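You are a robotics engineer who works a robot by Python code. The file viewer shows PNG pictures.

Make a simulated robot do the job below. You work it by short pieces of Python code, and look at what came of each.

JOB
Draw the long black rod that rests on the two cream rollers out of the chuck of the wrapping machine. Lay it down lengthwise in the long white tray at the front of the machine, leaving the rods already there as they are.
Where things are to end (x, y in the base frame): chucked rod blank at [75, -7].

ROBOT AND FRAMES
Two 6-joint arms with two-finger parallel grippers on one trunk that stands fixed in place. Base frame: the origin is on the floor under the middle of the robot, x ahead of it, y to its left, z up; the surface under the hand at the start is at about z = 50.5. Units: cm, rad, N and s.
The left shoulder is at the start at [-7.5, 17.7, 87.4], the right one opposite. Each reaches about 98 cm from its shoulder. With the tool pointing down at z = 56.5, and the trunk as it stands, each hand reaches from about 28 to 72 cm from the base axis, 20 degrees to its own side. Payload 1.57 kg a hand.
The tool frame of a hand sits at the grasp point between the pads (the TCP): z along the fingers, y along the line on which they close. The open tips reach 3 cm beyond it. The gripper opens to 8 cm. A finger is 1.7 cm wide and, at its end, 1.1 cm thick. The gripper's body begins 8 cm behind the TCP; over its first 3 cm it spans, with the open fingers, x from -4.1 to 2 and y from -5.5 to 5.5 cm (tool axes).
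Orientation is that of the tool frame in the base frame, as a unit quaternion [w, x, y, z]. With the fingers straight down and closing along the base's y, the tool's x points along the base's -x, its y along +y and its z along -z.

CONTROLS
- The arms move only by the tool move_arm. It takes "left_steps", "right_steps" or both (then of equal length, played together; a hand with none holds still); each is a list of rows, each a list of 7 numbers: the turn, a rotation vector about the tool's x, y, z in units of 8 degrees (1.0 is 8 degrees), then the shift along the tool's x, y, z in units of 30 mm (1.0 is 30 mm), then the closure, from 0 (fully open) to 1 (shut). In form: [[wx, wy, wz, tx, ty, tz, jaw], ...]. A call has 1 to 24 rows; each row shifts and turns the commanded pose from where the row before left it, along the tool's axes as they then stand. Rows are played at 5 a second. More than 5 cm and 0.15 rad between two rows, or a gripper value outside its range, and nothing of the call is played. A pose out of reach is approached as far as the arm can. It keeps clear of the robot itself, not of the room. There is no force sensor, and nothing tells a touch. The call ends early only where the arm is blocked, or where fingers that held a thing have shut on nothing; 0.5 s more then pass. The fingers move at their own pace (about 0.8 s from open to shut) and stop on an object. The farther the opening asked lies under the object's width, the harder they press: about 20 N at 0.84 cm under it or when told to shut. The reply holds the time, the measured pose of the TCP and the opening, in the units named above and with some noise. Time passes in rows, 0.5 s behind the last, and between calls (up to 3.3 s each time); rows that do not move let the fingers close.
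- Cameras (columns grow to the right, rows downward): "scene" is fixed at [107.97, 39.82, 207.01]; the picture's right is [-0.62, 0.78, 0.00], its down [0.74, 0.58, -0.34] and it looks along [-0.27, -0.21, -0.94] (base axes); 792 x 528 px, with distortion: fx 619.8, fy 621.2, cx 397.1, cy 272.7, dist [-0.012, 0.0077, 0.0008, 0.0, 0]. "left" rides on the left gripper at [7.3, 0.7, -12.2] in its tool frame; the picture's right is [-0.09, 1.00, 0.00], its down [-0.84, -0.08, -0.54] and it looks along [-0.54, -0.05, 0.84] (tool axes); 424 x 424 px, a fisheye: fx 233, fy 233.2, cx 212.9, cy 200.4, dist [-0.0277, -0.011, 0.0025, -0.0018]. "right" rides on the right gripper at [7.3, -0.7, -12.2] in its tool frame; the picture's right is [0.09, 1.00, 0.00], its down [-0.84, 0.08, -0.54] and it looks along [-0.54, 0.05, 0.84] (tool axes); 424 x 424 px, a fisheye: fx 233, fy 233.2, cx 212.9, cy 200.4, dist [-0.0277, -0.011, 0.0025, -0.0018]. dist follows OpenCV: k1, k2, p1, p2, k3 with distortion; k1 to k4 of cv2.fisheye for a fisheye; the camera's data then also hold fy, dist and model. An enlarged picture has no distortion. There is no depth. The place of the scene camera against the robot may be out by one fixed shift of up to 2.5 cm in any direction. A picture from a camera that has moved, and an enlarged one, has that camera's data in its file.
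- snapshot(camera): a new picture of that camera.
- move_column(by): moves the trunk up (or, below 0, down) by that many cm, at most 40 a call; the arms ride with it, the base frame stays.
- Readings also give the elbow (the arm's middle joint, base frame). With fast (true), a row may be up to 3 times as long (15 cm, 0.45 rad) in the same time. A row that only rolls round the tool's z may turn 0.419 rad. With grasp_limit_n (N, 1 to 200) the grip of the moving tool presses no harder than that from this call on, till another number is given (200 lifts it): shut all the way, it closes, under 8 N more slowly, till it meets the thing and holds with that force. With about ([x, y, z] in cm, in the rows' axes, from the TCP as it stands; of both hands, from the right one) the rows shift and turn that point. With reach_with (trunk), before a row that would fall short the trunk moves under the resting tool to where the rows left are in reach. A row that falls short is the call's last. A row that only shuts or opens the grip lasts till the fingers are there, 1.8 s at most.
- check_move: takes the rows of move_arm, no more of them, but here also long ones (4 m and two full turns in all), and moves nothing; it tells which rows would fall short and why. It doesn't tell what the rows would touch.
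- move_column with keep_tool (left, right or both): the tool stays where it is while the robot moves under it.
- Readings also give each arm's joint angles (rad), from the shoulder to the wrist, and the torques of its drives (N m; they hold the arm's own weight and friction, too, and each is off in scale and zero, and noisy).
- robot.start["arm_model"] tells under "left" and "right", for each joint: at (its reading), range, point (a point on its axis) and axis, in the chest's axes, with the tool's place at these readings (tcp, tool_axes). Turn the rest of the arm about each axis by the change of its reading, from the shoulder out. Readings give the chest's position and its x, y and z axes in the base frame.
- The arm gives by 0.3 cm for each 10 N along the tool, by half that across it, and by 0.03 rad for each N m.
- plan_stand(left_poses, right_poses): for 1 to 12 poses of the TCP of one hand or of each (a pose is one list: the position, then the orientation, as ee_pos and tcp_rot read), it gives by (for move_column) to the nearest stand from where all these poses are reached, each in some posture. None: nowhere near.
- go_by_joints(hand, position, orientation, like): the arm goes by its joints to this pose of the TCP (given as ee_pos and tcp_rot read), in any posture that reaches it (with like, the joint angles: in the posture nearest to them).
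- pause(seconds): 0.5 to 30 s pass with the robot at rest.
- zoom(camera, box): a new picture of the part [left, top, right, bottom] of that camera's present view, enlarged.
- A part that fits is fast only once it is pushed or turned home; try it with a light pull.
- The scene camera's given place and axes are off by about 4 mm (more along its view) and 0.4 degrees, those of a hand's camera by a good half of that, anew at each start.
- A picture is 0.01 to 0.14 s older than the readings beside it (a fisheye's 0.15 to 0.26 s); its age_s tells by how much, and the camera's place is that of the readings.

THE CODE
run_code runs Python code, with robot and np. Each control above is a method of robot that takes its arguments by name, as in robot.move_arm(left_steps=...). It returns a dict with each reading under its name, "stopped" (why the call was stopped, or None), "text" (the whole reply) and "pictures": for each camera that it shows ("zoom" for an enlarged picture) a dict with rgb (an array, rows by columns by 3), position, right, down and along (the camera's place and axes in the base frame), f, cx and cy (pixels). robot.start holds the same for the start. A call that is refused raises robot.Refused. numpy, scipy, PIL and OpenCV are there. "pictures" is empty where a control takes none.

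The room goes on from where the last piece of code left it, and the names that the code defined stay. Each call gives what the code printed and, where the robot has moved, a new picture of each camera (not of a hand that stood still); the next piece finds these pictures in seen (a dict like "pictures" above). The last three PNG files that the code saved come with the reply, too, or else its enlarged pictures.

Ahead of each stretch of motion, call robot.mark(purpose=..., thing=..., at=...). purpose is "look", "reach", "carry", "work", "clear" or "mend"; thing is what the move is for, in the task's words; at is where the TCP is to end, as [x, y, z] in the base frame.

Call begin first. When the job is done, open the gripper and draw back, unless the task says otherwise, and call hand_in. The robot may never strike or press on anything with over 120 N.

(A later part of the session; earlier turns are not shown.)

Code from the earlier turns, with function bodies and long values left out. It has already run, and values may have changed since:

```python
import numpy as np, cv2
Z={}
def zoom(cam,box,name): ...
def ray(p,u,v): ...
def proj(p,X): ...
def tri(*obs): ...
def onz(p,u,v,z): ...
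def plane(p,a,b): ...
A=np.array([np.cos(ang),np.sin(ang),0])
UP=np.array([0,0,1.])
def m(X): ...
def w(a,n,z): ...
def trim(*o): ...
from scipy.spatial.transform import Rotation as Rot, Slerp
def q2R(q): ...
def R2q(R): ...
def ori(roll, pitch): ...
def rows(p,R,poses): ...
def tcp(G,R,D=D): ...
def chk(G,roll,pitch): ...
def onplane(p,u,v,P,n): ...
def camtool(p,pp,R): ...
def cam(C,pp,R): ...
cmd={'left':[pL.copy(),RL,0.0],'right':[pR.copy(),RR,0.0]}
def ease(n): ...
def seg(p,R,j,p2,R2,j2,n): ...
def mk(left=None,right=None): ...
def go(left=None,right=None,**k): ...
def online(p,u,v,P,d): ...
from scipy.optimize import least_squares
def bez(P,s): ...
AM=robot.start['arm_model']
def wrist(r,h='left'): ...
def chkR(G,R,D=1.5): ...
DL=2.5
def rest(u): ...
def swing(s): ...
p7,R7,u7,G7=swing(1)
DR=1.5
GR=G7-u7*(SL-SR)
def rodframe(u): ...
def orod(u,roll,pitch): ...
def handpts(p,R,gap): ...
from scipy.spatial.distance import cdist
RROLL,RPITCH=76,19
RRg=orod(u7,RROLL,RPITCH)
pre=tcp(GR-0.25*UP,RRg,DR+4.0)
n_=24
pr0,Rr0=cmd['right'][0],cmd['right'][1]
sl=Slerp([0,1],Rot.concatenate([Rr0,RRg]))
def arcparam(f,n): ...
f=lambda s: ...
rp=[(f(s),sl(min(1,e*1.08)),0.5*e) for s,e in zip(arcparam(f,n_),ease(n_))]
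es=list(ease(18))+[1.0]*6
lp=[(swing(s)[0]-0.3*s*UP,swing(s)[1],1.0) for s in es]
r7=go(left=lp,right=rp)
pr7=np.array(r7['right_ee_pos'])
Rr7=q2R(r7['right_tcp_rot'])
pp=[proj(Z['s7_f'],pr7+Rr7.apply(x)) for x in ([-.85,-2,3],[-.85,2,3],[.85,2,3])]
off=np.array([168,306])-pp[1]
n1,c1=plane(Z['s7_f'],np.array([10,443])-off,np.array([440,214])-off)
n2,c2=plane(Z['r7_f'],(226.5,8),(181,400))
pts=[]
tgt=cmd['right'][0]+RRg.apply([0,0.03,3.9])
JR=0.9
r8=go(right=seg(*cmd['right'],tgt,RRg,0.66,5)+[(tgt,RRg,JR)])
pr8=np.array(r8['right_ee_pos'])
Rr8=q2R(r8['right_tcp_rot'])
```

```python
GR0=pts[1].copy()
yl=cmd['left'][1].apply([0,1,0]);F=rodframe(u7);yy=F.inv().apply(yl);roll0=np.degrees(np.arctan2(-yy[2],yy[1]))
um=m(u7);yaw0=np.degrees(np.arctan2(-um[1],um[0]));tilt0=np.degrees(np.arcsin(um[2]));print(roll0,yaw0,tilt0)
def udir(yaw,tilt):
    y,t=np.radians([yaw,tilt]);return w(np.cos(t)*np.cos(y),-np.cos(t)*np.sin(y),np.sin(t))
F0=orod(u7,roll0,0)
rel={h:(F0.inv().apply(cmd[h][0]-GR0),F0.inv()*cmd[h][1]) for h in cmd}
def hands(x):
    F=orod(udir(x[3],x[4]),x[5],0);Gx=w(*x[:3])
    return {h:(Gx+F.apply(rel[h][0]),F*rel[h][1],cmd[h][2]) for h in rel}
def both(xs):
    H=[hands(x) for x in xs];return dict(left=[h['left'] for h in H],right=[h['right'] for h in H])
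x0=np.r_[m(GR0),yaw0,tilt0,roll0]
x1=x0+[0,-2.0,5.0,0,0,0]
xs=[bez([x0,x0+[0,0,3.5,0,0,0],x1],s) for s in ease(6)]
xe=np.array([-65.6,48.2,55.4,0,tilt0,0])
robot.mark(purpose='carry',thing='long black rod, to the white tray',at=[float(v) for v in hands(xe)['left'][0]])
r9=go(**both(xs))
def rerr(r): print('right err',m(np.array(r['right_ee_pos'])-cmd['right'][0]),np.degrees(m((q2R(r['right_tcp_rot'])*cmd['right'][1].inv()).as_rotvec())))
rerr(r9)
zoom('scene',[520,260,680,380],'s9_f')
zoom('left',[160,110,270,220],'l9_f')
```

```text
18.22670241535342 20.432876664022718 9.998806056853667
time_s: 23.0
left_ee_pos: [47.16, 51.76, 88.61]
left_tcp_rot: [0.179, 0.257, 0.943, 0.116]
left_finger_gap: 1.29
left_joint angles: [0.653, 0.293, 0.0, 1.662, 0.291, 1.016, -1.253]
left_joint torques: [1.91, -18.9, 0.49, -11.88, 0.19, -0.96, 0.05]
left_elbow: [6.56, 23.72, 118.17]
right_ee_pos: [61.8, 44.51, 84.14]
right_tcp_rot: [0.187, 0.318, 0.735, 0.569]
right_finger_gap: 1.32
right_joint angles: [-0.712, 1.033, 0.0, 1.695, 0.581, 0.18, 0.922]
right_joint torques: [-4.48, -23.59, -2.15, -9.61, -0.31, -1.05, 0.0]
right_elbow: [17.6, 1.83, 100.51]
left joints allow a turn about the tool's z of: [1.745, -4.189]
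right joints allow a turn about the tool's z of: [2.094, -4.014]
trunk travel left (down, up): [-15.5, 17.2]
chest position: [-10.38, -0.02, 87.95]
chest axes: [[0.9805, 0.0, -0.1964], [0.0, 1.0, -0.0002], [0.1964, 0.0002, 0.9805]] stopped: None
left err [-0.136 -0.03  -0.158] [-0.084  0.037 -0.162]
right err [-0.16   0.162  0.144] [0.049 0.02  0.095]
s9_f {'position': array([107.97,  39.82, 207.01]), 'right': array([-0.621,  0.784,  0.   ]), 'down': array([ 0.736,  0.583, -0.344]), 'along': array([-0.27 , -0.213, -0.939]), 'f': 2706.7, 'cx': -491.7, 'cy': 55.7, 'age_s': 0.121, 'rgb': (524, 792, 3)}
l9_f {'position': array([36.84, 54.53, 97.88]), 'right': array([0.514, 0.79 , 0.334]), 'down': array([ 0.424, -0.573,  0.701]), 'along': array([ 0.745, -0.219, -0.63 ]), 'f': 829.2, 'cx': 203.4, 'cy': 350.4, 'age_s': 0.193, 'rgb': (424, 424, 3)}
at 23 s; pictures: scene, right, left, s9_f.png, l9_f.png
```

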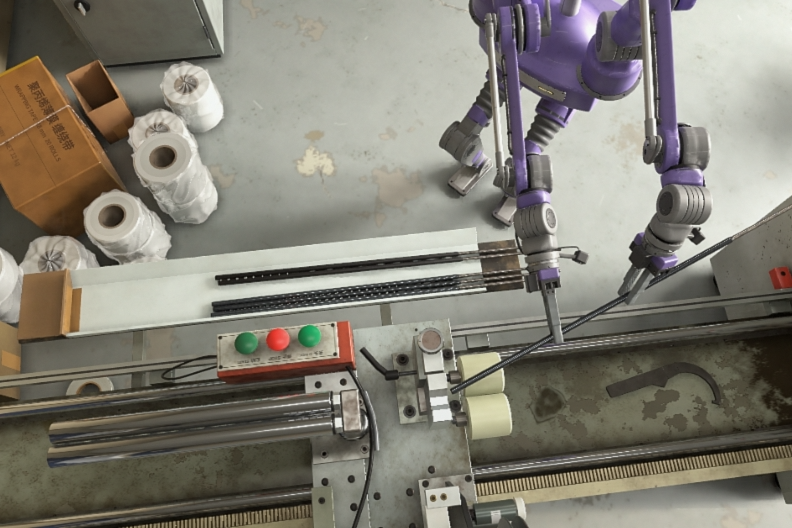

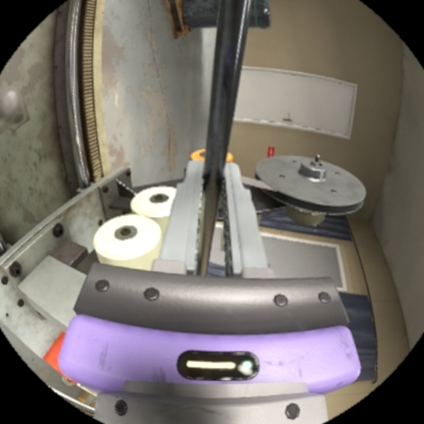

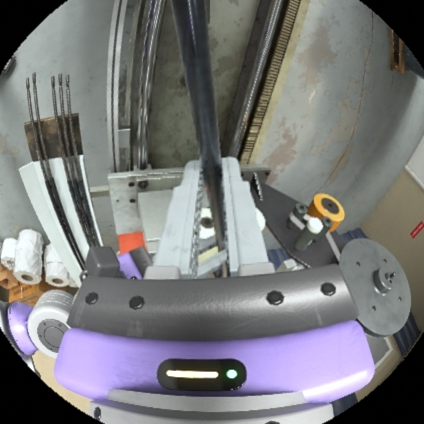

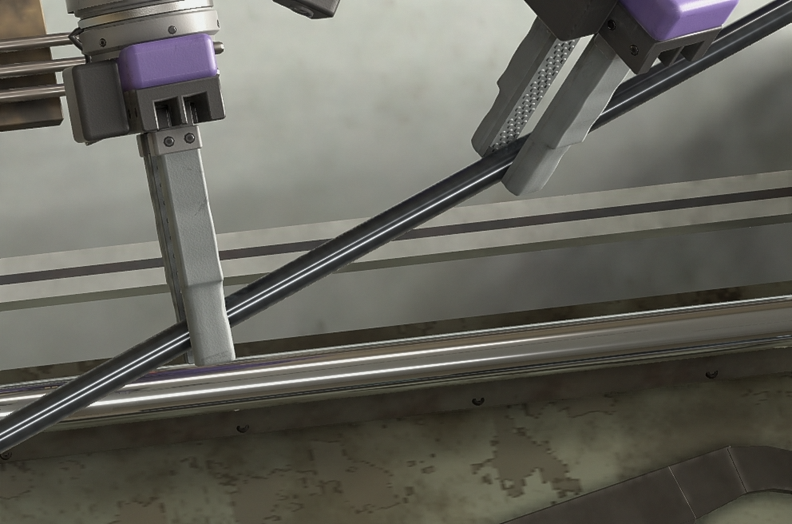

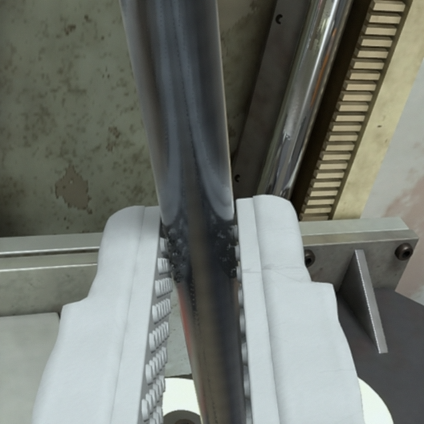

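```python
Cax=np.array(r9['chest axes']).T;Cp=np.array(r9['chest position'])
def wik(h,p,R,q0):
    M=AM[h];pts=[np.array(x,float) for x in M['point']];ax=[np.array(a,float) for a in M['axis']];at=np.array(M['at'])[[0,4,5,6]]
    def f(q):
        Rc=Rot.identity();tc=np.zeros(3)
        for i,d in zip((0,4,5,6),q-at):
            a=Rc.apply(ax[i]);pp=Rc.apply(pts[i])+tc;Ri=Rot.from_rotvec(a*d);tc=Ri.apply(tc-pp)+pp;Rc=Ri*Rc
            if i==0: side=np.cross(Rc.apply(ax[4]),[0,0,1])
        t=Rc.apply(M['tcp'])+tc;Rt=Rot.from_matrix(Cax@Rc.as_matrix()@np.array(M['tool_axes']).T)
        return np.r_[(Rt*R.inv()).as_rotvec(),(Cax.T@(p-Cp)-t)@side/30]
    return least_squares(f,q0).x
xh=xe+[0,0,5.0,0,0,0]
ctrl=[x1,np.array([-13,52,87,10,tilt0,4]),np.array([-58,48.2,76,0,tilt0,0]),xh]
fb=lambda s:bez(ctrl,s)
xs=[fb(s) for s in arcparam(lambda s:fb(s)[:3],24)]
q={h:np.array(r9[h+'_joint angles'])[[0,4,5,6]] for h in cmd}
for x in xs:
    H=hands(x)
    for h in q: q[h]=wik(h,H[h][0],H[h][1],q[h])
    u=udir(x[3],x[4]);print(x.round(1),'tip',m(w(*x[:3])-25*u).round(0),'end',m(w(*x[:3])+68*u).round(0),q['left'].round(2),q['right'].round(2))
kw=mk(**both(xs));print(np.linalg.norm(np.array(kw['left_steps'])[:,3:6],axis=1).max()*3)
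print(robot.check_move(**kw)['text'])
```

```text
[-12.2  75.4  83.9  19.9  10.   17.5] tip [-35.  84.  80.] end [51. 53. 96.] [ 0.66  0.3   1.03 -1.27] [-0.72  0.47  0.18  1.03]
[-12.6  72.9  84.2  18.7  10.   16. ] tip [-36.  81.  80.] end [51. 51. 96.] [ 0.66  0.32  1.05 -1.28] [-0.72  0.33  0.19  1.16]
[-13.7  69.8  84.3  17.3  10.   14.2] tip [-37.  77.  80.] end [50. 50. 96.] [ 0.64  0.33  1.08 -1.28] [-0.71  0.22  0.22  1.27]
[-15.2  67.   84.3  15.8  10.   12.5] tip [-39.  74.  80.] end [49. 49. 96.] [ 0.61  0.33  1.1  -1.26] [-0.69  0.17  0.24  1.32]
[-17.2  64.4  84.1  14.4  10.   11. ] tip [-41.  71.  80.] end [48. 48. 96.] [ 0.57  0.33  1.12 -1.24] [-0.66  0.16  0.26  1.32]
[-19.4  62.1  83.7  13.   10.    9.6] tip [-43.  68.  79.] end [46. 47. 96.] [ 0.52  0.32  1.13 -1.2 ] [-0.62  0.18  0.28  1.29]
[-21.9  60.1  83.2  11.7  10.    8.3] tip [-46.  65.  79.] end [44. 47. 95.] [ 0.46  0.31  1.13 -1.16] [-0.58  0.23  0.3   1.24]
[-24.6  58.4  82.6  10.5  10.    7.2] tip [-49.  63.  78.] end [41. 46. 94.] [ 0.4   0.3   1.13 -1.12] [-0.54  0.29  0.32  1.17]
[-27.4  56.9  81.9   9.4  10.    6.2] tip [-52.  61.  78.] end [39. 46. 94.] [ 0.34  0.28  1.13 -1.07] [-0.49  0.35  0.35  1.1 ]
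[-30.2  55.5  81.1   8.3  10.    5.3] tip [-55.  59.  77.] end [36. 46. 93.] [ 0.28  0.27  1.13 -1.02] [-0.44  0.42  0.37  1.02]
[-33.1  54.3  80.2   7.3  10.    4.6] tip [-58.  57.  76.] end [33. 46. 92.] [ 0.22  0.25  1.13 -0.97] [-0.39  0.48  0.39  0.95]
[-36.   53.3  79.3   6.4  10.    3.9] tip [-60.  56.  75.] end [31. 46. 91.] [ 0.17  0.24  1.13 -0.93] [-0.34  0.54  0.42  0.89]
[-38.9  52.4  78.2   5.5  10.    3.2] tip [-63.  55.  74.] end [28. 46. 90.] [ 0.12  0.22  1.13 -0.88] [-0.29  0.59  0.44  0.83]
[-41.9  51.6  77.1   4.7  10.    2.7] tip [-66.  54.  73.] end [25. 46. 89.] [ 0.07  0.21  1.13 -0.85] [-0.24  0.63  0.47  0.78]
[-44.8  50.9  75.9   3.9  10.    2.1] tip [-69.  53.  72.] end [22. 46. 88.] [ 0.02  0.2   1.13 -0.81] [-0.19  0.67  0.49  0.73]
[-47.7  50.3  74.5   3.2  10.    1.7] tip [-72.  52.  70.] end [19. 47. 86.] [-0.02  0.19  1.13 -0.78] [-0.15  0.7   0.52  0.69]
[-50.5  49.7  73.1   2.5  10.    1.3] tip [-75.  51.  69.] end [16. 47. 85.] [-0.05  0.18  1.13 -0.75] [-0.11  0.73  0.54  0.65]
[-53.3  49.3  71.6   1.9  10.    0.9] tip [-78.  50.  67.] end [14. 47. 83.] [-0.08  0.17  1.13 -0.73] [-0.08  0.76  0.56  0.62]
[-56.1  48.9  69.9   1.3  10.    0.6] tip [-81.  50.  66.] end [11. 47. 82.] [-0.11  0.17  1.13 -0.71] [-0.04  0.78  0.58  0.59]
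[-58.7  48.6  68.    0.8  10.    0.4] tip [-83.  49.  64.] end [ 8. 48. 80.] [-0.14  0.16  1.13 -0.69] [-0.01  0.8   0.6   0.57]
[-61.2  48.4  66.    0.4  10.    0.2] tip [-86.  49.  62.] end [ 6. 48. 78.] [-0.16  0.16  1.13 -0.67] [0.01 0.81 0.61 0.55]
[-63.5  48.3  63.6   0.1  10.    0.1] tip [-88.  48.  59.] end [ 4. 48. 75.] [-0.18  0.15  1.13 -0.66] [0.04 0.83 0.63 0.53]
[-65.   48.2  61.5   0.   10.    0. ] tip [-90.  48.  57.] end [ 2. 48. 73.] [-0.19  0.15  1.13 -0.65] [0.05 0.84 0.64 0.52]
[-65.6  48.2  60.4   0.   10.    0. ] tip [-90.  48.  56.] end [ 1. 48. 72.] [-0.19  0.14  1.13 -0.64] [0.06 0.84 0.64 0.51]
3.2344373059636298
every row is in reach
at 23 s; pictures: scene
```

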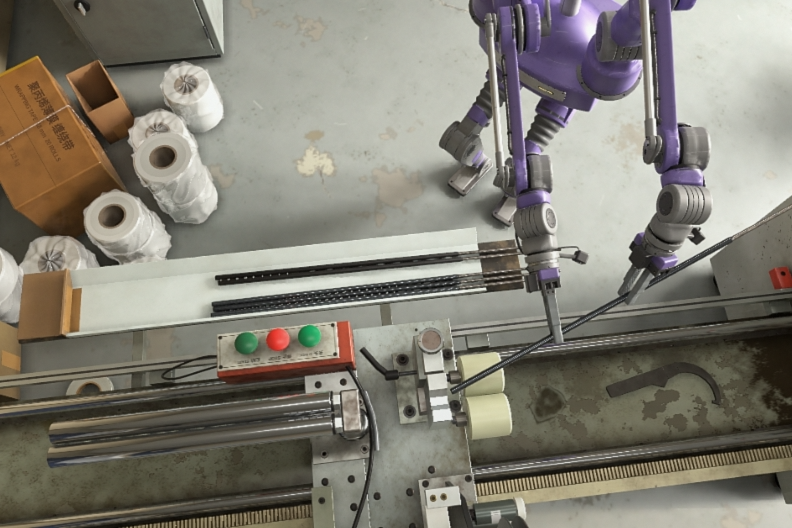

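```python
r10=go(**both(xs));rerr(r10)
zoom('scene',[200,220,400,352],'s10')
zoom('right',[150,160,280,290],'r10_f')
zoom('left',[130,40,300,210],'l10_f')
```

```text
time_s: 28.3
left_ee_pos: [68.52, -0.64, 65.5]
left_tcp_rot: [0.142, 0.378, 0.913, -0.055]
left_finger_gap: 1.29
left_joint angles: [-0.192, 1.052, 0.0, 1.696, 0.145, 1.124, -0.648]
left_joint torques: [-2.05, -29.09, -0.24, -11.85, 0.29, -0.8, 0.08]
left_elbow: [24.4, 12.03, 98.55]
right_ee_pos: [79.26, -13.01, 60.98]
right_tcp_rot: [0.243, 0.447, 0.758, 0.407]
right_finger_gap: 1.32
right_joint angles: [0.056, 1.244, 0.0, 1.93, 0.846, 0.639, 0.508]
right_joint torques: [-1.94, -23.7, -1.82, -8.45, 0.3, -0.41, 0.02]
right_elbow: [26.27, -19.28, 91.99]
left joints allow a turn about the tool's z of: [2.269, -3.665]
right joints allow a turn about the tool's z of: [2.443, -3.491]
trunk travel left (down, up): [-15.5, 17.2]
chest position: [-10.36, -0.04, 87.95]
chest axes: [[0.9805, 0.0, -0.1966], [0.0, 1.0, 0.0], [0.1966, 0.0, 0.9805]] stopped: None
left err [-0.178  0.098 -0.056] [-0.34  -0.103 -0.144]
right err [-0.228  0.179 -0.097] [-0.228  0.07  -0.108]
s10 {'position': array([107.97,  39.82, 207.01]), 'right': array([-0.621,  0.784,  0.   ]), 'down': array([ 0.736,  0.583, -0.344]), 'along': array([-0.27 , -0.213, -0.939]), 'f': 2451.0, 'cx': 780.2, 'cy': 209.4, 'age_s': 0.108, 'rgb': (524, 792, 3)}
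r10_f {'position': array([ 66.5 , -11.63,  67.38]), 'right': array([0.432, 0.35 , 0.831]), 'down': array([ 0.042, -0.928,  0.369]), 'along': array([ 0.901, -0.124, -0.416]), 'f': 696.5, 'cx': 204.5, 'cy': 128.5, 'age_s': 0.197, 'rgb': (424, 424, 3)}
l10_f {'position': array([61.38,  7.3 , 74.86]), 'right': array([0.766, 0.642, 0.032]), 'down': array([ 0.391, -0.505,  0.769]), 'along': array([ 0.51 , -0.577, -0.638]), 'f': 442.8, 'cx': 205.8, 'cy': 402.7, 'age_s': 0.18, 'rgb': (424, 424, 3)}
at 28 s; pictures: scene, right, left, s10.png, r10_f.png, l10_f.png
```

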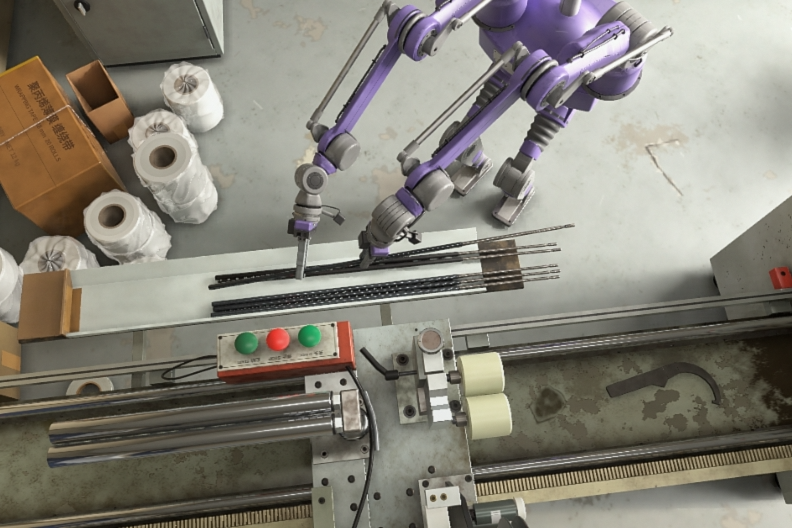

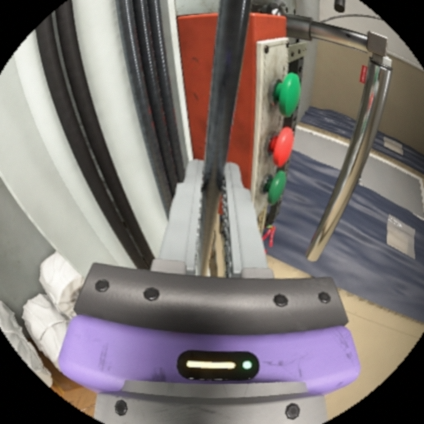

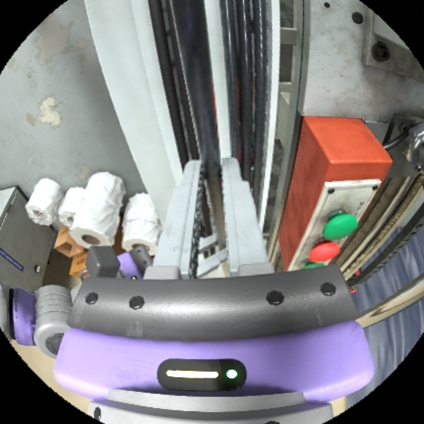

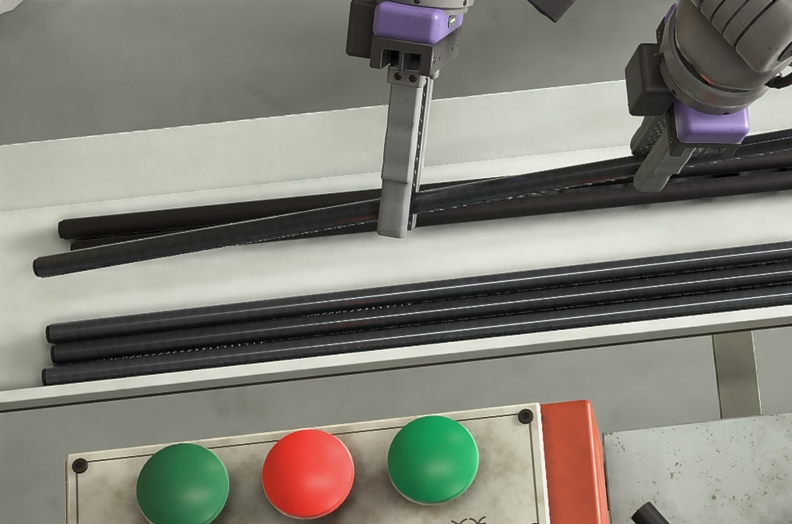

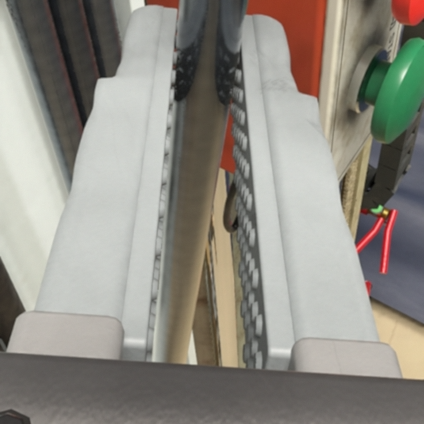

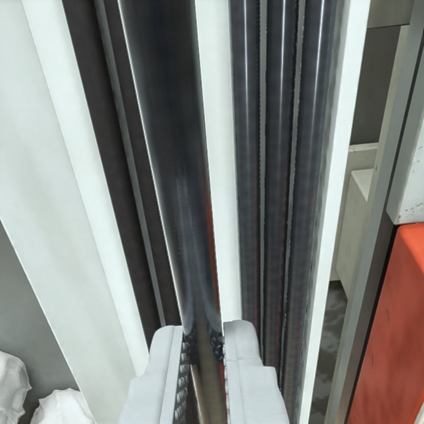

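```python
zoom('right',[40,50,190,200],'r10_lane')
zoom('left',[150,20,290,160],'l10_lane')
zoom('scene',[340,235,428,300],'s10_f')
def edges(nm,v,lo,hi,th=25,col=False):
    g=Z[nm]['rgb'].astype(float)
    if col: g=g.transpose(1,0,2)
    d=np.abs(np.diff(g[v-1:v+2].mean(0),axis=0)).sum(1)
    out=[]
    for i in range(max(lo,1),min(hi,len(d)-1)):
        if d[i]>th and d[i]>=d[i-1] and d[i]>=d[i+1]:
            out.append((round(float(i+.5+(d[i+1]-d[i-1])/(d[i-1]+d[i]+d[i+1])),1),int(d[i])))
    print(nm,v,out)
for v in (100,200,300,380): edges('r10_lane',v,0,423)
for v in (30,150,270,390): edges('l10_lane',v,0,423)
```

```text
r10_lane {'position': array([ 66.5 , -11.63,  67.38]), 'right': array([0.432, 0.35 , 0.831]), 'down': array([ 0.042, -0.928,  0.369]), 'along': array([ 0.901, -0.124, -0.416]), 'f': 370.7, 'cx': 460.3, 'cy': 412.3, 'age_s': 0.197, 'rgb': (424, 424, 3)}
l10_lane {'position': array([61.38,  7.3 , 74.86]), 'right': array([0.766, 0.642, 0.032]), 'down': array([ 0.391, -0.505,  0.769]), 'along': array([ 0.51 , -0.577, -0.638]), 'f': 470.0, 'cx': 190.0, 'cy': 506.1, 'age_s': 0.18, 'rgb': (424, 424, 3)}
s10_f {'position': array([107.97,  39.82, 207.01]), 'right': array([-0.621,  0.784,  0.   ]), 'down': array([ 0.736,  0.583, -0.344]), 'along': array([-0.27 , -0.213, -0.939]), 'f': 5003.2, 'cx': 501.8, 'cy': 303.8, 'age_s': 0.108, 'rgb': (524, 792, 3)}
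r10_lane 100 [(51.4, 161), (110.7, 111), (120.7, 95), (171.7, 147), (266.5, 32), (268.4, 29), (274.7, 73), (281.5, 51), (296.8, 179), (299.6, 202), (310.2, 80), (328.3, 173), (330.5, 183), (340.1, 56), (355.6, 196), (357.7, 181), (365.4, 75), (380.3, 87), (392.3, 286)]
r10_lane 200 [(36.7, 31), (116.5, 151), (167.3, 96), (175.5, 97), (218.7, 154), (301.4, 31), (307.3, 69), (313.2, 52), (326.2, 54), (328.7, 49), (337.3, 68), (352.2, 42), (354.8, 34), (362.1, 47), (375.7, 40), (377.5, 33), (384.1, 66), (396.5, 114), (406.9, 262)]
r10_lane 300 [(117.2, 29), (181.5, 131), (223.4, 85), (230.2, 85), (265.7, 156), (333.6, 32), (339.8, 67), (344.6, 54), (364.6, 56), (385.2, 48), (402.5, 77), (412.8, 110), (421.6, 274)]
r10_lane 380 [(181.2, 32), (233.5, 133), (268.4, 76), (273.6, 84), (303.6, 171), (360.6, 38), (366.3, 57), (369.5, 67), (386.9, 70), (390.5, 35), (403.4, 49), (406.4, 42), (413.7, 159)]
l10_lane 30 [(24.7, 305), (60.7, 84), (64.5, 27), (71.4, 146), (86.3, 298), (88.5, 169), (171.4, 40), (173.8, 276), (211.5, 129), (213.4, 92), (229.5, 251), (231.2, 229), (243.6, 29), (247.2, 218), (254.9, 149), (273.2, 277), (275.7, 266), (288.1, 49), (291.1, 172), (298.2, 141), (317.4, 256), (319.4, 243), (327.7, 29), (334.1, 69), (337.9, 60), (341.7, 78), (349.2, 93), (371.6, 295), (411.4, 171), (421.0, 42)]
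l10_lane 150 [(15.7, 50), (54.4, 294), (85.4, 65), (89.5, 30), (94.5, 116), (110.0, 271), (178.5, 42), (183.7, 284), (216.5, 122), (231.3, 257), (233.6, 240), (244.5, 26), (247.2, 209), (253.4, 177), (269.3, 256), (271.6, 241), (282.5, 63), (284.6, 147), (290.7, 131), (307.6, 237), (316.4, 36), (321.6, 67), (324.8, 32), (328.5, 93), (334.5, 119), (353.9, 272), (388.1, 132), (411.5, 161), (415.5, 151)]
l10_lane 270 [(52.6, 54), (83.9, 257), (110.3, 104), (117.7, 116), (133.7, 298), (135.4, 177), (168.4, 32), (191.3, 50), (193.8, 285), (221.5, 124), (243.5, 48), (247.2, 171), (252.0, 124), (275.4, 41), (278.7, 131), (283.1, 102), (309.5, 46), (315.4, 77), (319.9, 126), (336.1, 201), (342.3, 46), (347.9, 60), (365.1, 58), (371.9, 29), (384.6, 131), (387.9, 110), (400.8, 39), (403.5, 83)]
l10_lane 390 [(8.1, 160), (10.1, 26), (89.4, 50), (113.7, 313), (135.1, 124), (140.7, 124), (157.6, 304), (169.5, 29), (174.6, 27), (203.4, 310), (226.6, 167), (243.8, 41), (247.4, 150), (250.7, 110), (254.4, 45), (269.5, 28), (272.7, 105), (275.8, 72), (279.6, 47), (296.8, 52), (301.5, 77), (305.4, 165), (318.5, 300), (337.9, 119), (357.6, 117), (370.6, 86), (375.1, 124)]
at 28 s; pictures: r10_lane.png, l10_lane.png, s10_f.png
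```

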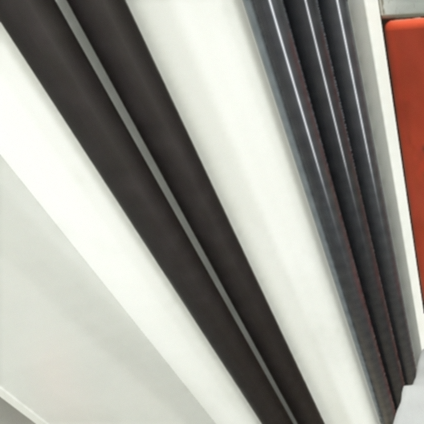

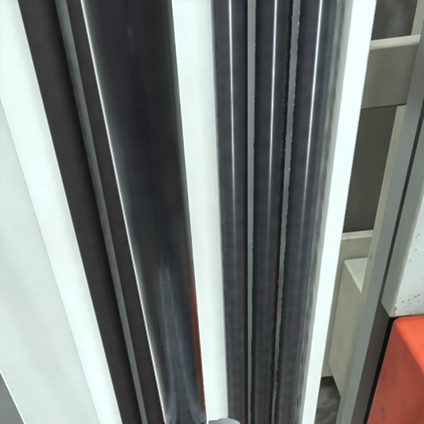

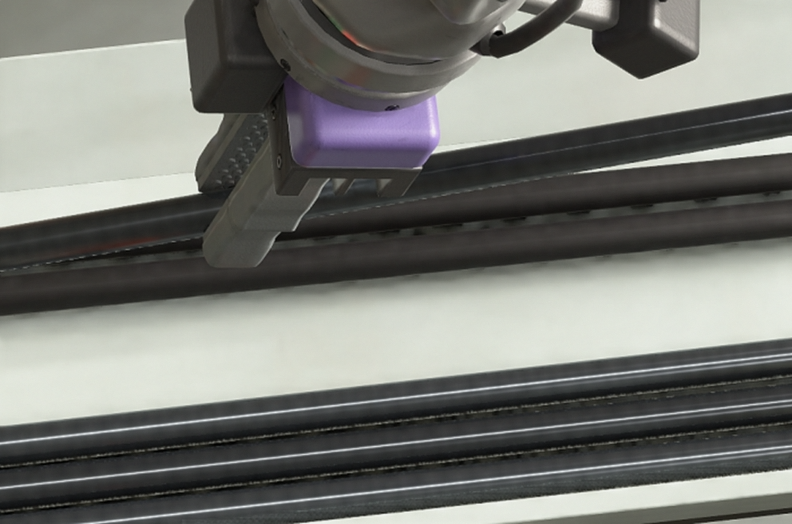

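```python
def midplane(p,rowsE,shift=np.zeros(3)):
    ns=[]
    for k in (1,2):
        Ds=np.array([ray(p,r[k],r[0])[1] for r in rowsE]);n=np.linalg.svd(Ds)[2][-1];ns.append(n*np.sign(n@p['right']))
    n=ns[0]+ns[1];n/=np.linalg.norm(n);return n,n@(p['position']+shift)
pl=np.array(r10['left_ee_pos']);Rl=q2R(r10['left_tcp_rot']);pr=np.array(r10['right_ee_pos']);Rr=q2R(r10['right_tcp_rot'])
print('cam in tool',camtool(Z['l10_lane'],pl,Rl)['position'],camtool(Z['r10_lane'],pr,Rr)['position'])
def X2(P1,P2,a): return m(np.linalg.solve(np.array([P1[0],P2[0],A]),[P1[1],P2[1],a]))
L1=midplane(Z['l10_lane'],[(30,24.7,60.7),(150,54.4,85.4),(270,83.9,110.3),(390,113.7,135.1)])
L3=midplane(Z['l10_lane'],[(30,211.5,247.2),(150,216.5,247.2),(270,221.5,247.2),(390,226.6,247.4)])
for sh in (0,-0.17):
    s_=Rr.apply([0,sh,0])
    R1_=midplane(Z['r10_lane'],[(100,51.4,110.7),(200,116.5,167.3),(300,181.5,223.4),(380,233.5,268.4)],s_)
    R2_=midplane(Z['r10_lane'],[(100,120.7,171.7),(200,175.5,218.7),(300,230.2,265.7),(380,273.6,303.6)],s_)
    R3_=midplane(Z['r10_lane'],[(100,274.7,310.2),(200,307.3,337.3),(300,339.8,364.6),(380,366.3,386.9)],s_)
    for a in (-40,-50,-65):
        a1,a3=X2(L1,R1_,a),X2(L3,R3_,a);a2=X2(R2_,(UP,a1[2]),a);print(sh,a1,a2,a3,'lane',(a2[1]+a3[1])/2,a3[1]-a2[1])
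print('left grip',m(pl+Rl.apply([0,0,DL])),'right grip',m(pr+Rr.apply([0,0,1.45])))
GLm=pl+Rl.apply([0,0,DL]);GRm=pr+Rr.apply([0,0,1.45]);uu=(GLm-GRm)/np.linalg.norm(GLm-GRm);print(m(uu),np.linalg.norm(GLm-GRm))
for z in (55.5,56,56.5): print('tip',m(onz(Z['s10'],34,267,z)))
zoom('scene',[500,205,588,290],'s10_end')
Lh=midplane(Z['l10_lane'],[(30,86.3,173.8),(150,110,183.7),(270,133.7,193.8),(390,157.6,203.4)])
for a,z in ((-90.5,56),(-50,63.1),(1,72.1)): print('held by left cam',X2(Lh,(UP,z),a))
for x in (-.85,.85):
    for y in (-.72,.72): print((x,y),proj(Z['s10_f'],pl+Rl.apply([x,y,3])))
```

```text
cam in tool [  7.352   0.645 -12.131] [  7.328  -0.414 -12.321]
0 [-40.     44.124  51.736] [-40.     45.717  51.736] [-40.     50.545  51.703] lane 48.13067091517834 4.827817177229221
0 [-50.     44.051  51.698] [-50.     45.638  51.698] [-50.     50.627  51.672] lane 48.13222511813765 4.989211735493896
0 [-65.     43.94   51.642] [-65.     45.519  51.642] [-65.     50.75   51.624] lane 48.1345564225766 5.2313035728909085
-0.17 [-40.     44.073  51.473] [-40.     45.678  51.473] [-40.     50.569  51.409] lane 48.12330167508956 4.89081867374675
-0.17 [-50.     44.     51.436] [-50.     45.599  51.436] [-50.     50.651  51.377] lane 48.12485587804885 5.052213232011432
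-0.17 [-65.     43.889  51.379] [-65.     45.48   51.379] [-65.     50.774  51.33 ] lane 48.127187182487816 5.294305069408459
left grip [-49.572  48.103  63.116] right grip [-65.502  48.122  60.182]
[ 0.983 -0.001  0.181] 16.197898257754613
tip [-90.547  47.899  55.5  ]
tip [-90.407  48.087  56.   ]
tip [-90.267  48.274  56.5  ]
s10_end {'position': array([107.97,  39.82, 207.01]), 'right': array([-0.621,  0.784,  0.   ]), 'down': array([ 0.736,  0.583, -0.344]), 'along': array([-0.27 , -0.213, -0.939]), 'f': 3824.2, 'cx': -511.5, 'cy': 417.4, 'age_s': 0.108, 'rgb': (524, 792, 3)}
held by left cam [-90.5    48.088  56.   ]
held by left cam [-50.     48.012  63.1  ]
held by left cam [ 1.    47.921 72.1  ]
(-0.85, -0.72) [210.417 189.657]
(-0.85, 0.72) [214.924 232.726]
(0.85, -0.72) [263.317 190.102]
(0.85, 0.72) [267.98  233.022]
at 28 s; pictures: s10_end.png
```

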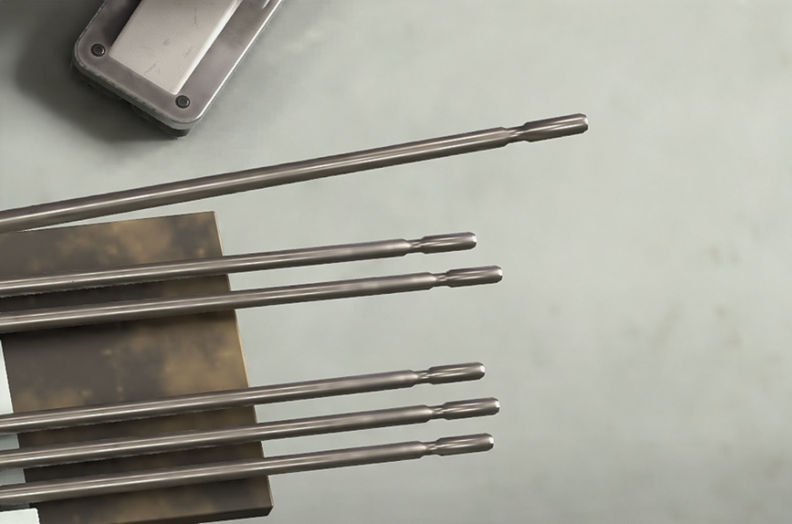

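```python
xl=xh+[-0.2,0.03,-4.55,0,0,0]
robot.mark(purpose='carry',thing='long black rod, into the white tray',at=[float(v) for v in hands(xl)['left'][0]])
r11=go(**both([xh+(xl-xh)*s for s in ease(6)]));rerr(r11)
zoom('scene',[180,240,340,346],'s11_tip')
zoom('left',[160,110,270,220],'l11_f')
zoom('right',[130,20,290,180],'r11_f')
```

```text
time_s: 29.8
left_ee_pos: [68.56, -0.68, 61.0]
left_tcp_rot: [0.142, 0.379, 0.912, -0.057]
left_finger_gap: 1.29
left_joint angles: [-0.19, 1.134, 0.0, 1.756, 0.145, 1.126, -0.651]
left_joint torques: [-2.52, -29.19, 0.28, -11.62, 0.43, -1.31, 0.22]
left_elbow: [25.2, 11.76, 95.64]
right_ee_pos: [79.28, -13.13, 56.42]
right_tcp_rot: [0.243, 0.447, 0.759, 0.407]
right_finger_gap: 1.32
right_joint angles: [0.058, 1.361, 0.0, 1.95, 0.846, 0.639, 0.508]
right_joint torques: [-2.84, -24.46, -2.15, -7.89, 0.42, 0.11, -0.06]
right_elbow: [26.93, -19.64, 87.5]
left joints allow a turn about the tool's z of: [2.269, -3.665]
right joints allow a turn about the tool's z of: [2.443, -3.491]
trunk travel left (down, up): [-15.5, 17.2]
chest position: [-10.35, -0.04, 87.95]
chest axes: [[0.9805, 0.0, -0.1968], [0.0, 1.0, 0.0], [0.1968, 0.0, 0.9805]] stopped: None
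left err [-0.034  0.068 -0.006] [-0.154 -0.2   -0.324]
right err [-0.128  0.079 -0.107] [-0.175  0.057 -0.057]
s11_tip {'position': array([107.97,  39.82, 207.01]), 'right': array([-0.621,  0.784,  0.   ]), 'down': array([ 0.736,  0.583, -0.344]), 'along': array([-0.27 , -0.213, -0.939]), 'f': 3061.2, 'cx': 1073.7, 'cy': 162.0, 'age_s': 0.109, 'rgb': (524, 792, 3)}
l11_f {'position': array([61.47,  7.19, 70.31]), 'right': array([0.768, 0.639, 0.031]), 'down': array([ 0.391, -0.507,  0.768]), 'along': array([ 0.507, -0.578, -0.64 ]), 'f': 829.2, 'cx': 203.4, 'cy': 350.4, 'age_s': 0.181, 'rgb': (424, 424, 3)}
r11_f {'position': array([ 66.51, -11.71,  62.8 ]), 'right': array([0.434, 0.35 , 0.83 ]), 'down': array([ 0.043, -0.928,  0.369]), 'along': array([ 0.9  , -0.125, -0.418]), 'f': 423.7, 'cx': 220.3, 'cy': 460.9, 'age_s': 0.198, 'rgb': (424, 424, 3)}
at 30 s; pictures: scene, right, left, s11_tip.png, l11_f.png, r11_f.png
```

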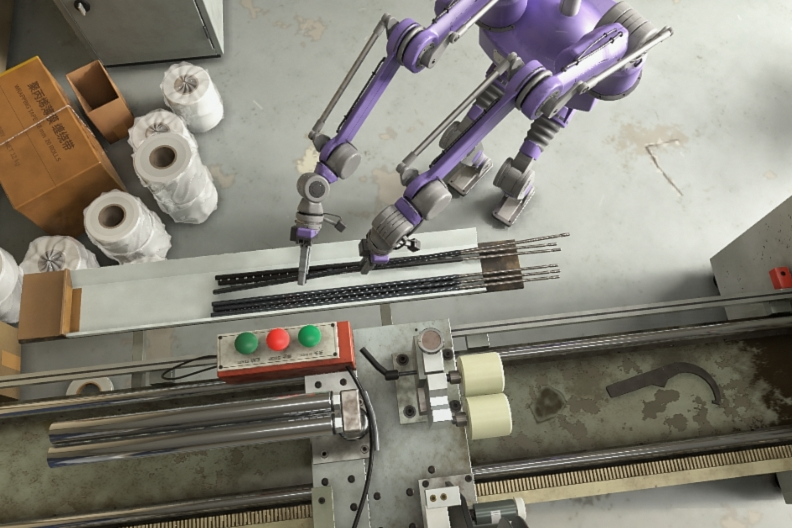

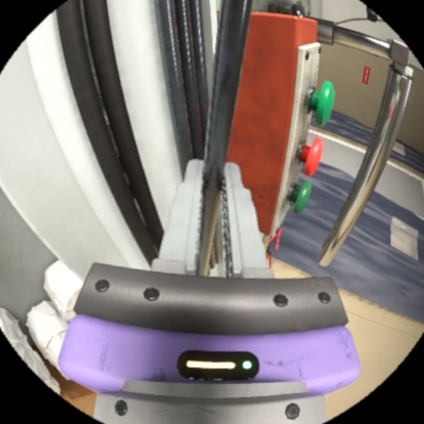

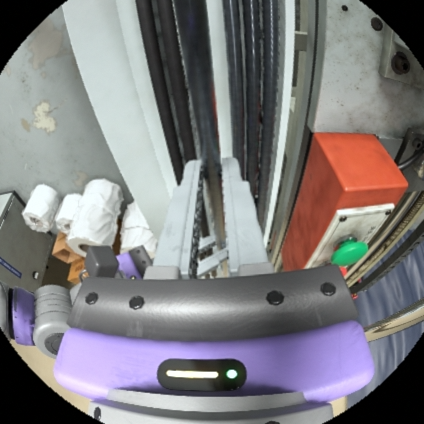

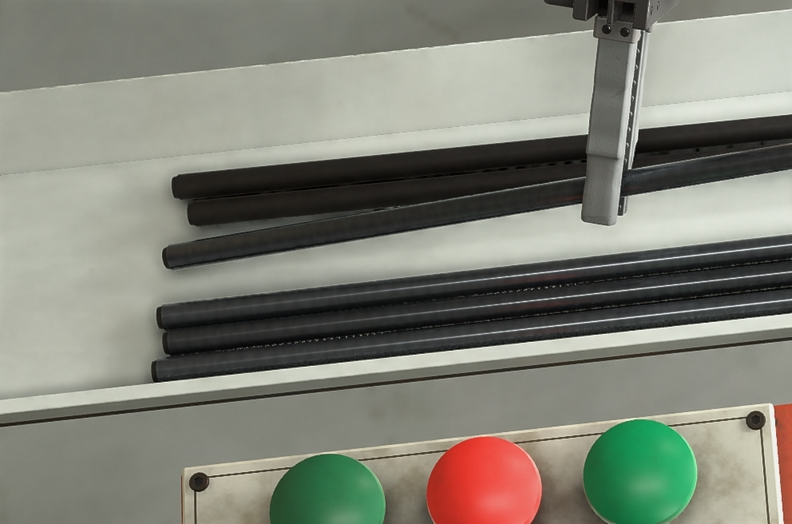

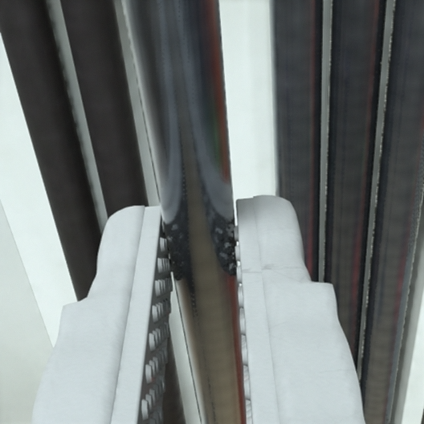

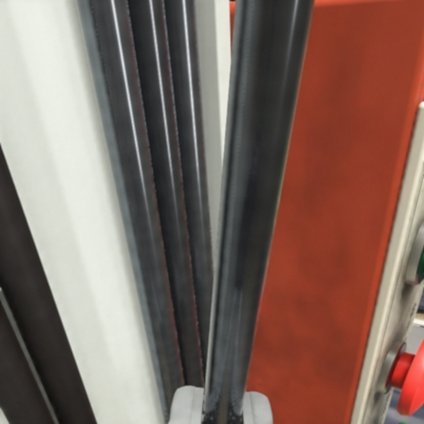

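```python
zoom('left',[150,20,290,160],'l11_lane')
for v in (30,150,270,390): edges('l11_lane',v,0,300)
zoom('scene',[500,205,588,290],'s11_end')
zoom('scene',[190,260,278,320],'s11_tip')
print(m(onz(Z['s11_tip'],200,200,51.2)))
for u_ in (280,): edges('s11_tip',u_,100,520,col=True)
```

```text
l11_lane {'position': array([61.47,  7.19, 70.31]), 'right': array([0.768, 0.639, 0.031]), 'down': array([ 0.391, -0.507,  0.768]), 'along': array([ 0.507, -0.578, -0.64 ]), 'f': 470.0, 'cx': 190.0, 'cy': 506.1, 'age_s': 0.181, 'rgb': (424, 424, 3)}
l11_lane 30 [(34.5, 54), (40.4, 29), (47.6, 141), (90.8, 247), (93.5, 101), (173.5, 37), (178.2, 281), (217.9, 130), (220.5, 71), (240.4, 237), (242.4, 231), (257.7, 42), (261.8, 178), (271.3, 169), (294.4, 266), (296.5, 247)]
l11_lane 150 [(24.4, 286), (62.8, 51), (67.6, 31), (73.8, 119), (112.5, 121), (116.3, 102), (180.7, 39), (183.4, 30), (186.9, 222), (221.9, 130), (241.5, 34), (259.6, 162), (267.6, 155), (287.3, 251), (289.6, 229)]
l11_lane 270 [(21.2, 54), (58.8, 277), (91.3, 88), (100.1, 113), (132.3, 83), (135.9, 105), (138.7, 79), (142.5, 36), (167.7, 26), (192.4, 43), (195.7, 257), (225.9, 128), (253.6, 36), (258.0, 138), (263.9, 143), (292.7, 50), (296.2, 134)]
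l11_lane 390 [(63.8, 42), (93.2, 248), (119.6, 117), (126.6, 133), (152.5, 157), (159.7, 68), (161.7, 81), (170.4, 31), (175.3, 30), (204.1, 230), (230.5, 138), (251.7, 30), (255.9, 104), (260.3, 115), (264.6, 28), (283.3, 31), (286.8, 95), (290.6, 88), (295.6, 35)]
s11_end {'position': array([107.97,  39.82, 207.01]), 'right': array([-0.621,  0.784,  0.   ]), 'down': array([ 0.736,  0.583, -0.344]), 'along': array([-0.27 , -0.213, -0.939]), 'f': 3824.2, 'cx': -511.5, 'cy': 417.4, 'age_s': 0.109, 'rgb': (524, 792, 3)}
s11_tip {'position': array([107.97,  39.82, 207.01]), 'right': array([-0.621,  0.784,  0.   ]), 'down': array([ 0.736,  0.583, -0.344]), 'along': array([-0.27 , -0.213, -0.939]), 'f': 5409.6, 'cx': 1820.8, 'cy': 111.4, 'age_s': 0.109, 'rgb': (524, 792, 3)}
[-90.951  45.134  51.2  ]
s11_tip 280 [(128.7, 161), (173.5, 29), (179.7, 26), (223.7, 45), (229.5, 39), (247.2, 171), (249.4, 62), (287.1, 29), (290.6, 49), (294.4, 101), (355.4, 104), (358.1, 34), (401.5, 30), (447.5, 65), (450.2, 38), (483.2, 34), (492.8, 263), (517.6, 88)]
at 30 s; pictures: l11_lane.png, s11_end.png, s11_tip.png
```

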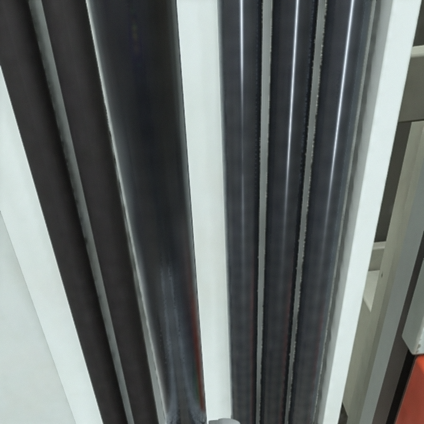

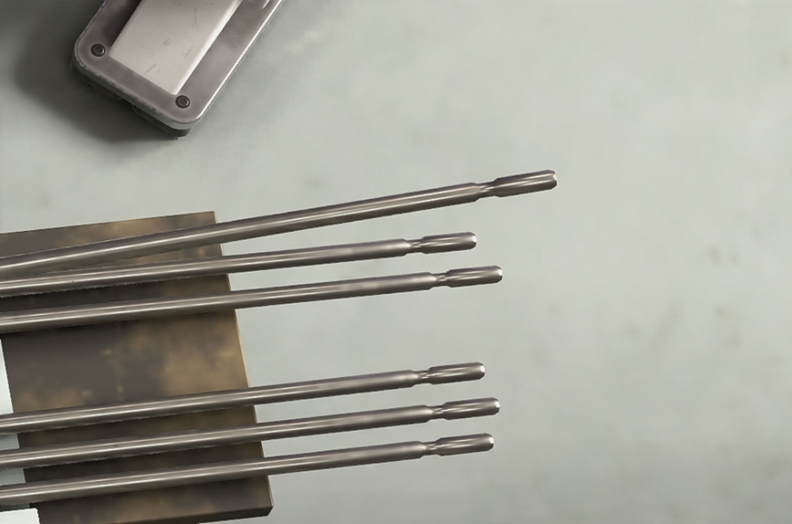

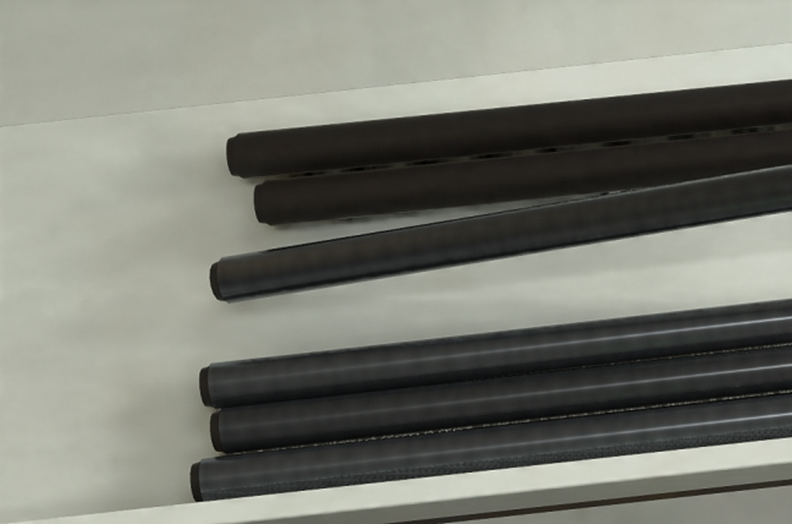

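```python
pl=np.array(r11['left_ee_pos']);Rl=q2R(r11['left_tcp_rot']);pr=np.array(r11['right_ee_pos']);Rr=q2R(r11['right_tcp_rot'])
L1b=midplane(Z['l11_lane'],[(150,24.4,62.8),(270,58.8,91.3),(390,93.2,119.6)])
L2b=midplane(Z['l11_lane'],[(150,73.8,112.5),(270,100.1,132.3),(390,126.6,152.5)])
L3b=midplane(Z['l11_lane'],[(30,217.9,261.8),(150,221.9,259.6),(270,225.9,258),(390,230.5,255.9)])
Lhb=midplane(Z['l11_lane'],[(30,90.8,178.2),(150,113.5,186.9),(270,135.9,195.7),(390,158.8,204.1)])
S2=plane(Z['s11_tip'],(255,204),proj(Z['s11_tip'],onz(Z['s11_end'],501,274,51)))
S3=plane(Z['s11_tip'],(200,387),proj(Z['s11_tip'],onz(Z['s11_end'],484,371,51)))
Sh=plane(Z['s11_tip'],(210,281),proj(Z['s11_tip'],onz(Z['s11_end'],556,179,51)))
for a in (-90.5,-65.6,-49.6,1):
    print('rod2',X2(L2b,S2,a),'rod3',X2(L3b,S3,a),'held',X2(Lhb,Sh,a))
print('left grip',m(pl+Rl.apply([0,0,DL])),'right grip',m(pr+Rr.apply([0,0,1.45])))
print('tip',[m(onz(Z['s11_tip'],210,281,z)) for z in (51,51.5)],m(onz(Z['s11_tip'],255,204,51)),m(onz(Z['s11_tip'],200,387,51)))
```

```text
rod2 [-90.5    44.756  49.377] rod3 [-90.5    50.829  50.343] held [-90.5    47.685  50.971]
rod2 [-65.6    45.11   49.731] rod3 [-65.6    50.701  50.318] held [-65.6    47.831  55.183]
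rod2 [-49.6    45.338  49.958] rod3 [-49.6    50.619  50.302] held [-49.6    47.925  57.89 ]
rod2 [ 1.    46.058 50.677] rod3 [ 1.    50.359 50.252] held [ 1.    48.223 66.45 ]
left grip [-49.633  48.093  58.617] right grip [-65.6    48.051  55.621]
tip [array([-90.734,  47.71 ,  51.   ]), array([-90.597,  47.892,  51.5  ])] [-89.34   45.378  51.   ] [-91.074  51.058  51.   ]
at 30 s; pictures: none, as the robot has not moved
```

```python
xl2=xl+[0,0.15,-0.7,0,0,0]
r12=go(**both([xl+(xl2-xl)*s for s in (0.6,1.0)]))
zoom('scene',[190,260,278,320],'s12_tip')
for u_ in (280,): edges('s12_tip',u_,100,520,col=True)
p_,R_,_=cmd['right']
pend=p_-R_.apply([0,0,14])+3*UP-2*A
robot.mark(purpose='clear',thing='long black rod, right hand lets go',at=[float(v) for v in pend])
ps=[(p_,R_,0.68)]+[(bez([p_,p_-R_.apply([0,0,9]),pend],s),R_,0.68*min(1,(1-s)/0.7)) for s in ease(7)]
ps=[(a,b,max(0.0,c)) for a,b,c in ps]
r13=go(right=ps)
zoom('scene',[190,260,278,320],'s13_tip')
zoom('left',[160,110,270,220],'l13_f')
for u_ in (280,): edges('s13_tip',u_,100,520,col=True)
```

```text
time_s: 30.7
left_ee_pos: [68.55, -0.6, 60.35]
left_tcp_rot: [0.141, 0.379, 0.913, -0.056]
left_finger_gap: 1.29
left_joint angles: [-0.19, 1.152, 0.0, 1.761, 0.145, 1.124, -0.651]
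left_joint torques: [-2.17, -30.12, -0.03, -12.12, 0.59, -1.2, 0.13]
left_elbow: [25.23, 11.59, 94.99]
right_ee_pos: [79.31, -13.03, 55.8]
right_tcp_rot: [0.243, 0.447, 0.758, 0.407]
right_finger_gap: 1.32
right_joint angles: [0.056, 1.389, 0.0, 1.943, 0.848, 0.637, 0.506]
right_joint torques: [-2.76, -22.23, -2.45, -7.5, 0.02, 0.26, 0.13]
right_elbow: [26.76, -19.71, 86.95]
left joints allow a turn about the tool's z of: [2.269, -3.665]
right joints allow a turn about the tool's z of: [2.443, -3.491]
trunk travel left (down, up): [-15.5, 17.2]
chest position: [-10.36, -0.04, 87.95]
chest axes: [[0.9805, 0.0, -0.1966], [0.0, 1.0, 0.0], [0.1966, 0.0, 0.9805]] stopped: None
left err [ 0.029 -0.033  0.044] [-0.208 -0.036 -0.271]
s12_tip {'position': array([107.97,  39.82, 207.01]), 'right': array([-0.621,  0.784,  0.   ]), 'down': array([ 0.736,  0.583, -0.344]), 'along': array([-0.27 , -0.213, -0.939]), 'f': 5409.6, 'cx': 1820.8, 'cy': 111.4, 'age_s': 0.127, 'rgb': (524, 792, 3)}
s12_tip 280 [(128.7, 152), (173.6, 32), (179.7, 28), (224.4, 57), (229.6, 32), (260.3, 179), (263.3, 39), (302.6, 53), (306.2, 58), (355.4, 140), (401.5, 28), (447.5, 66), (450.2, 37), (483.2, 42), (492.8, 272), (517.6, 88)]
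time_s: 33.1
left_ee_pos: [68.6, -0.65, 60.37]
left_tcp_rot: [0.141, 0.377, 0.914, -0.054]
left_finger_gap: 1.29
left_joint angles: [-0.19, 1.152, 0.0, 1.759, 0.143, 1.122, -0.646]
left_joint torques: [-1.74, -29.9, 0.49, -11.6, 0.27, -0.56, 0.02]
left_elbow: [25.14, 11.65, 94.93]
right_ee_pos: [70.38, -19.88, 66.61]
right_tcp_rot: [0.243, 0.447, 0.76, 0.405]
right_finger_gap: 7.94
right_joint angles: [0.175, 0.904, 0.0, 2.162, 0.929, 0.733, 0.398]
right_joint torques: [-0.8, -21.15, -1.97, -7.02, 0.18, -0.63, -0.02]
right_elbow: [22.88, -22.48, 103.2]
right joints allow a turn about the tool's z of: [2.618, -3.316]
trunk travel left (down, up): [-15.5, 17.2]
chest position: [-10.36, -0.04, 87.95]
chest axes: [[0.9805, 0.0, -0.1966], [0.0, 1.0, 0.0], [0.1966, 0.0, 0.9805]] stopped: None
left err [-0.041 -0.033  0.064] [-0.378  0.054  0.014]
s13_tip {'position': array([107.97,  39.82, 207.01]), 'right': array([-0.621,  0.784,  0.   ]), 'down': array([ 0.736,  0.583, -0.344]), 'along': array([-0.27 , -0.213, -0.939]), 'f': 5409.6, 'cx': 1820.8, 'cy': 111.4, 'age_s': 0.112, 'rgb': (524, 792, 3)}
l13_f {'position': array([61.65,  7.3 , 69.71]), 'right': array([0.763, 0.645, 0.034]), 'down': array([ 0.393, -0.506,  0.768]), 'along': array([ 0.512, -0.573, -0.64 ]), 'f': 829.2, 'cx': 203.4, 'cy': 350.4, 'age_s': 0.183, 'rgb': (424, 424, 3)}
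s13_tip 280 [(128.7, 181), (173.4, 32), (223.8, 55), (229.5, 35), (269.4, 195), (272.4, 39), (312.5, 57), (316.1, 55), (355.3, 137), (401.3, 30), (447.5, 65), (450.3, 42), (483.2, 34), (490.8, 27), (492.9, 280), (517.6, 89)]
at 33 s; pictures: scene, right, left, s12_tip.png, s13_tip.png, l13_f.png
```

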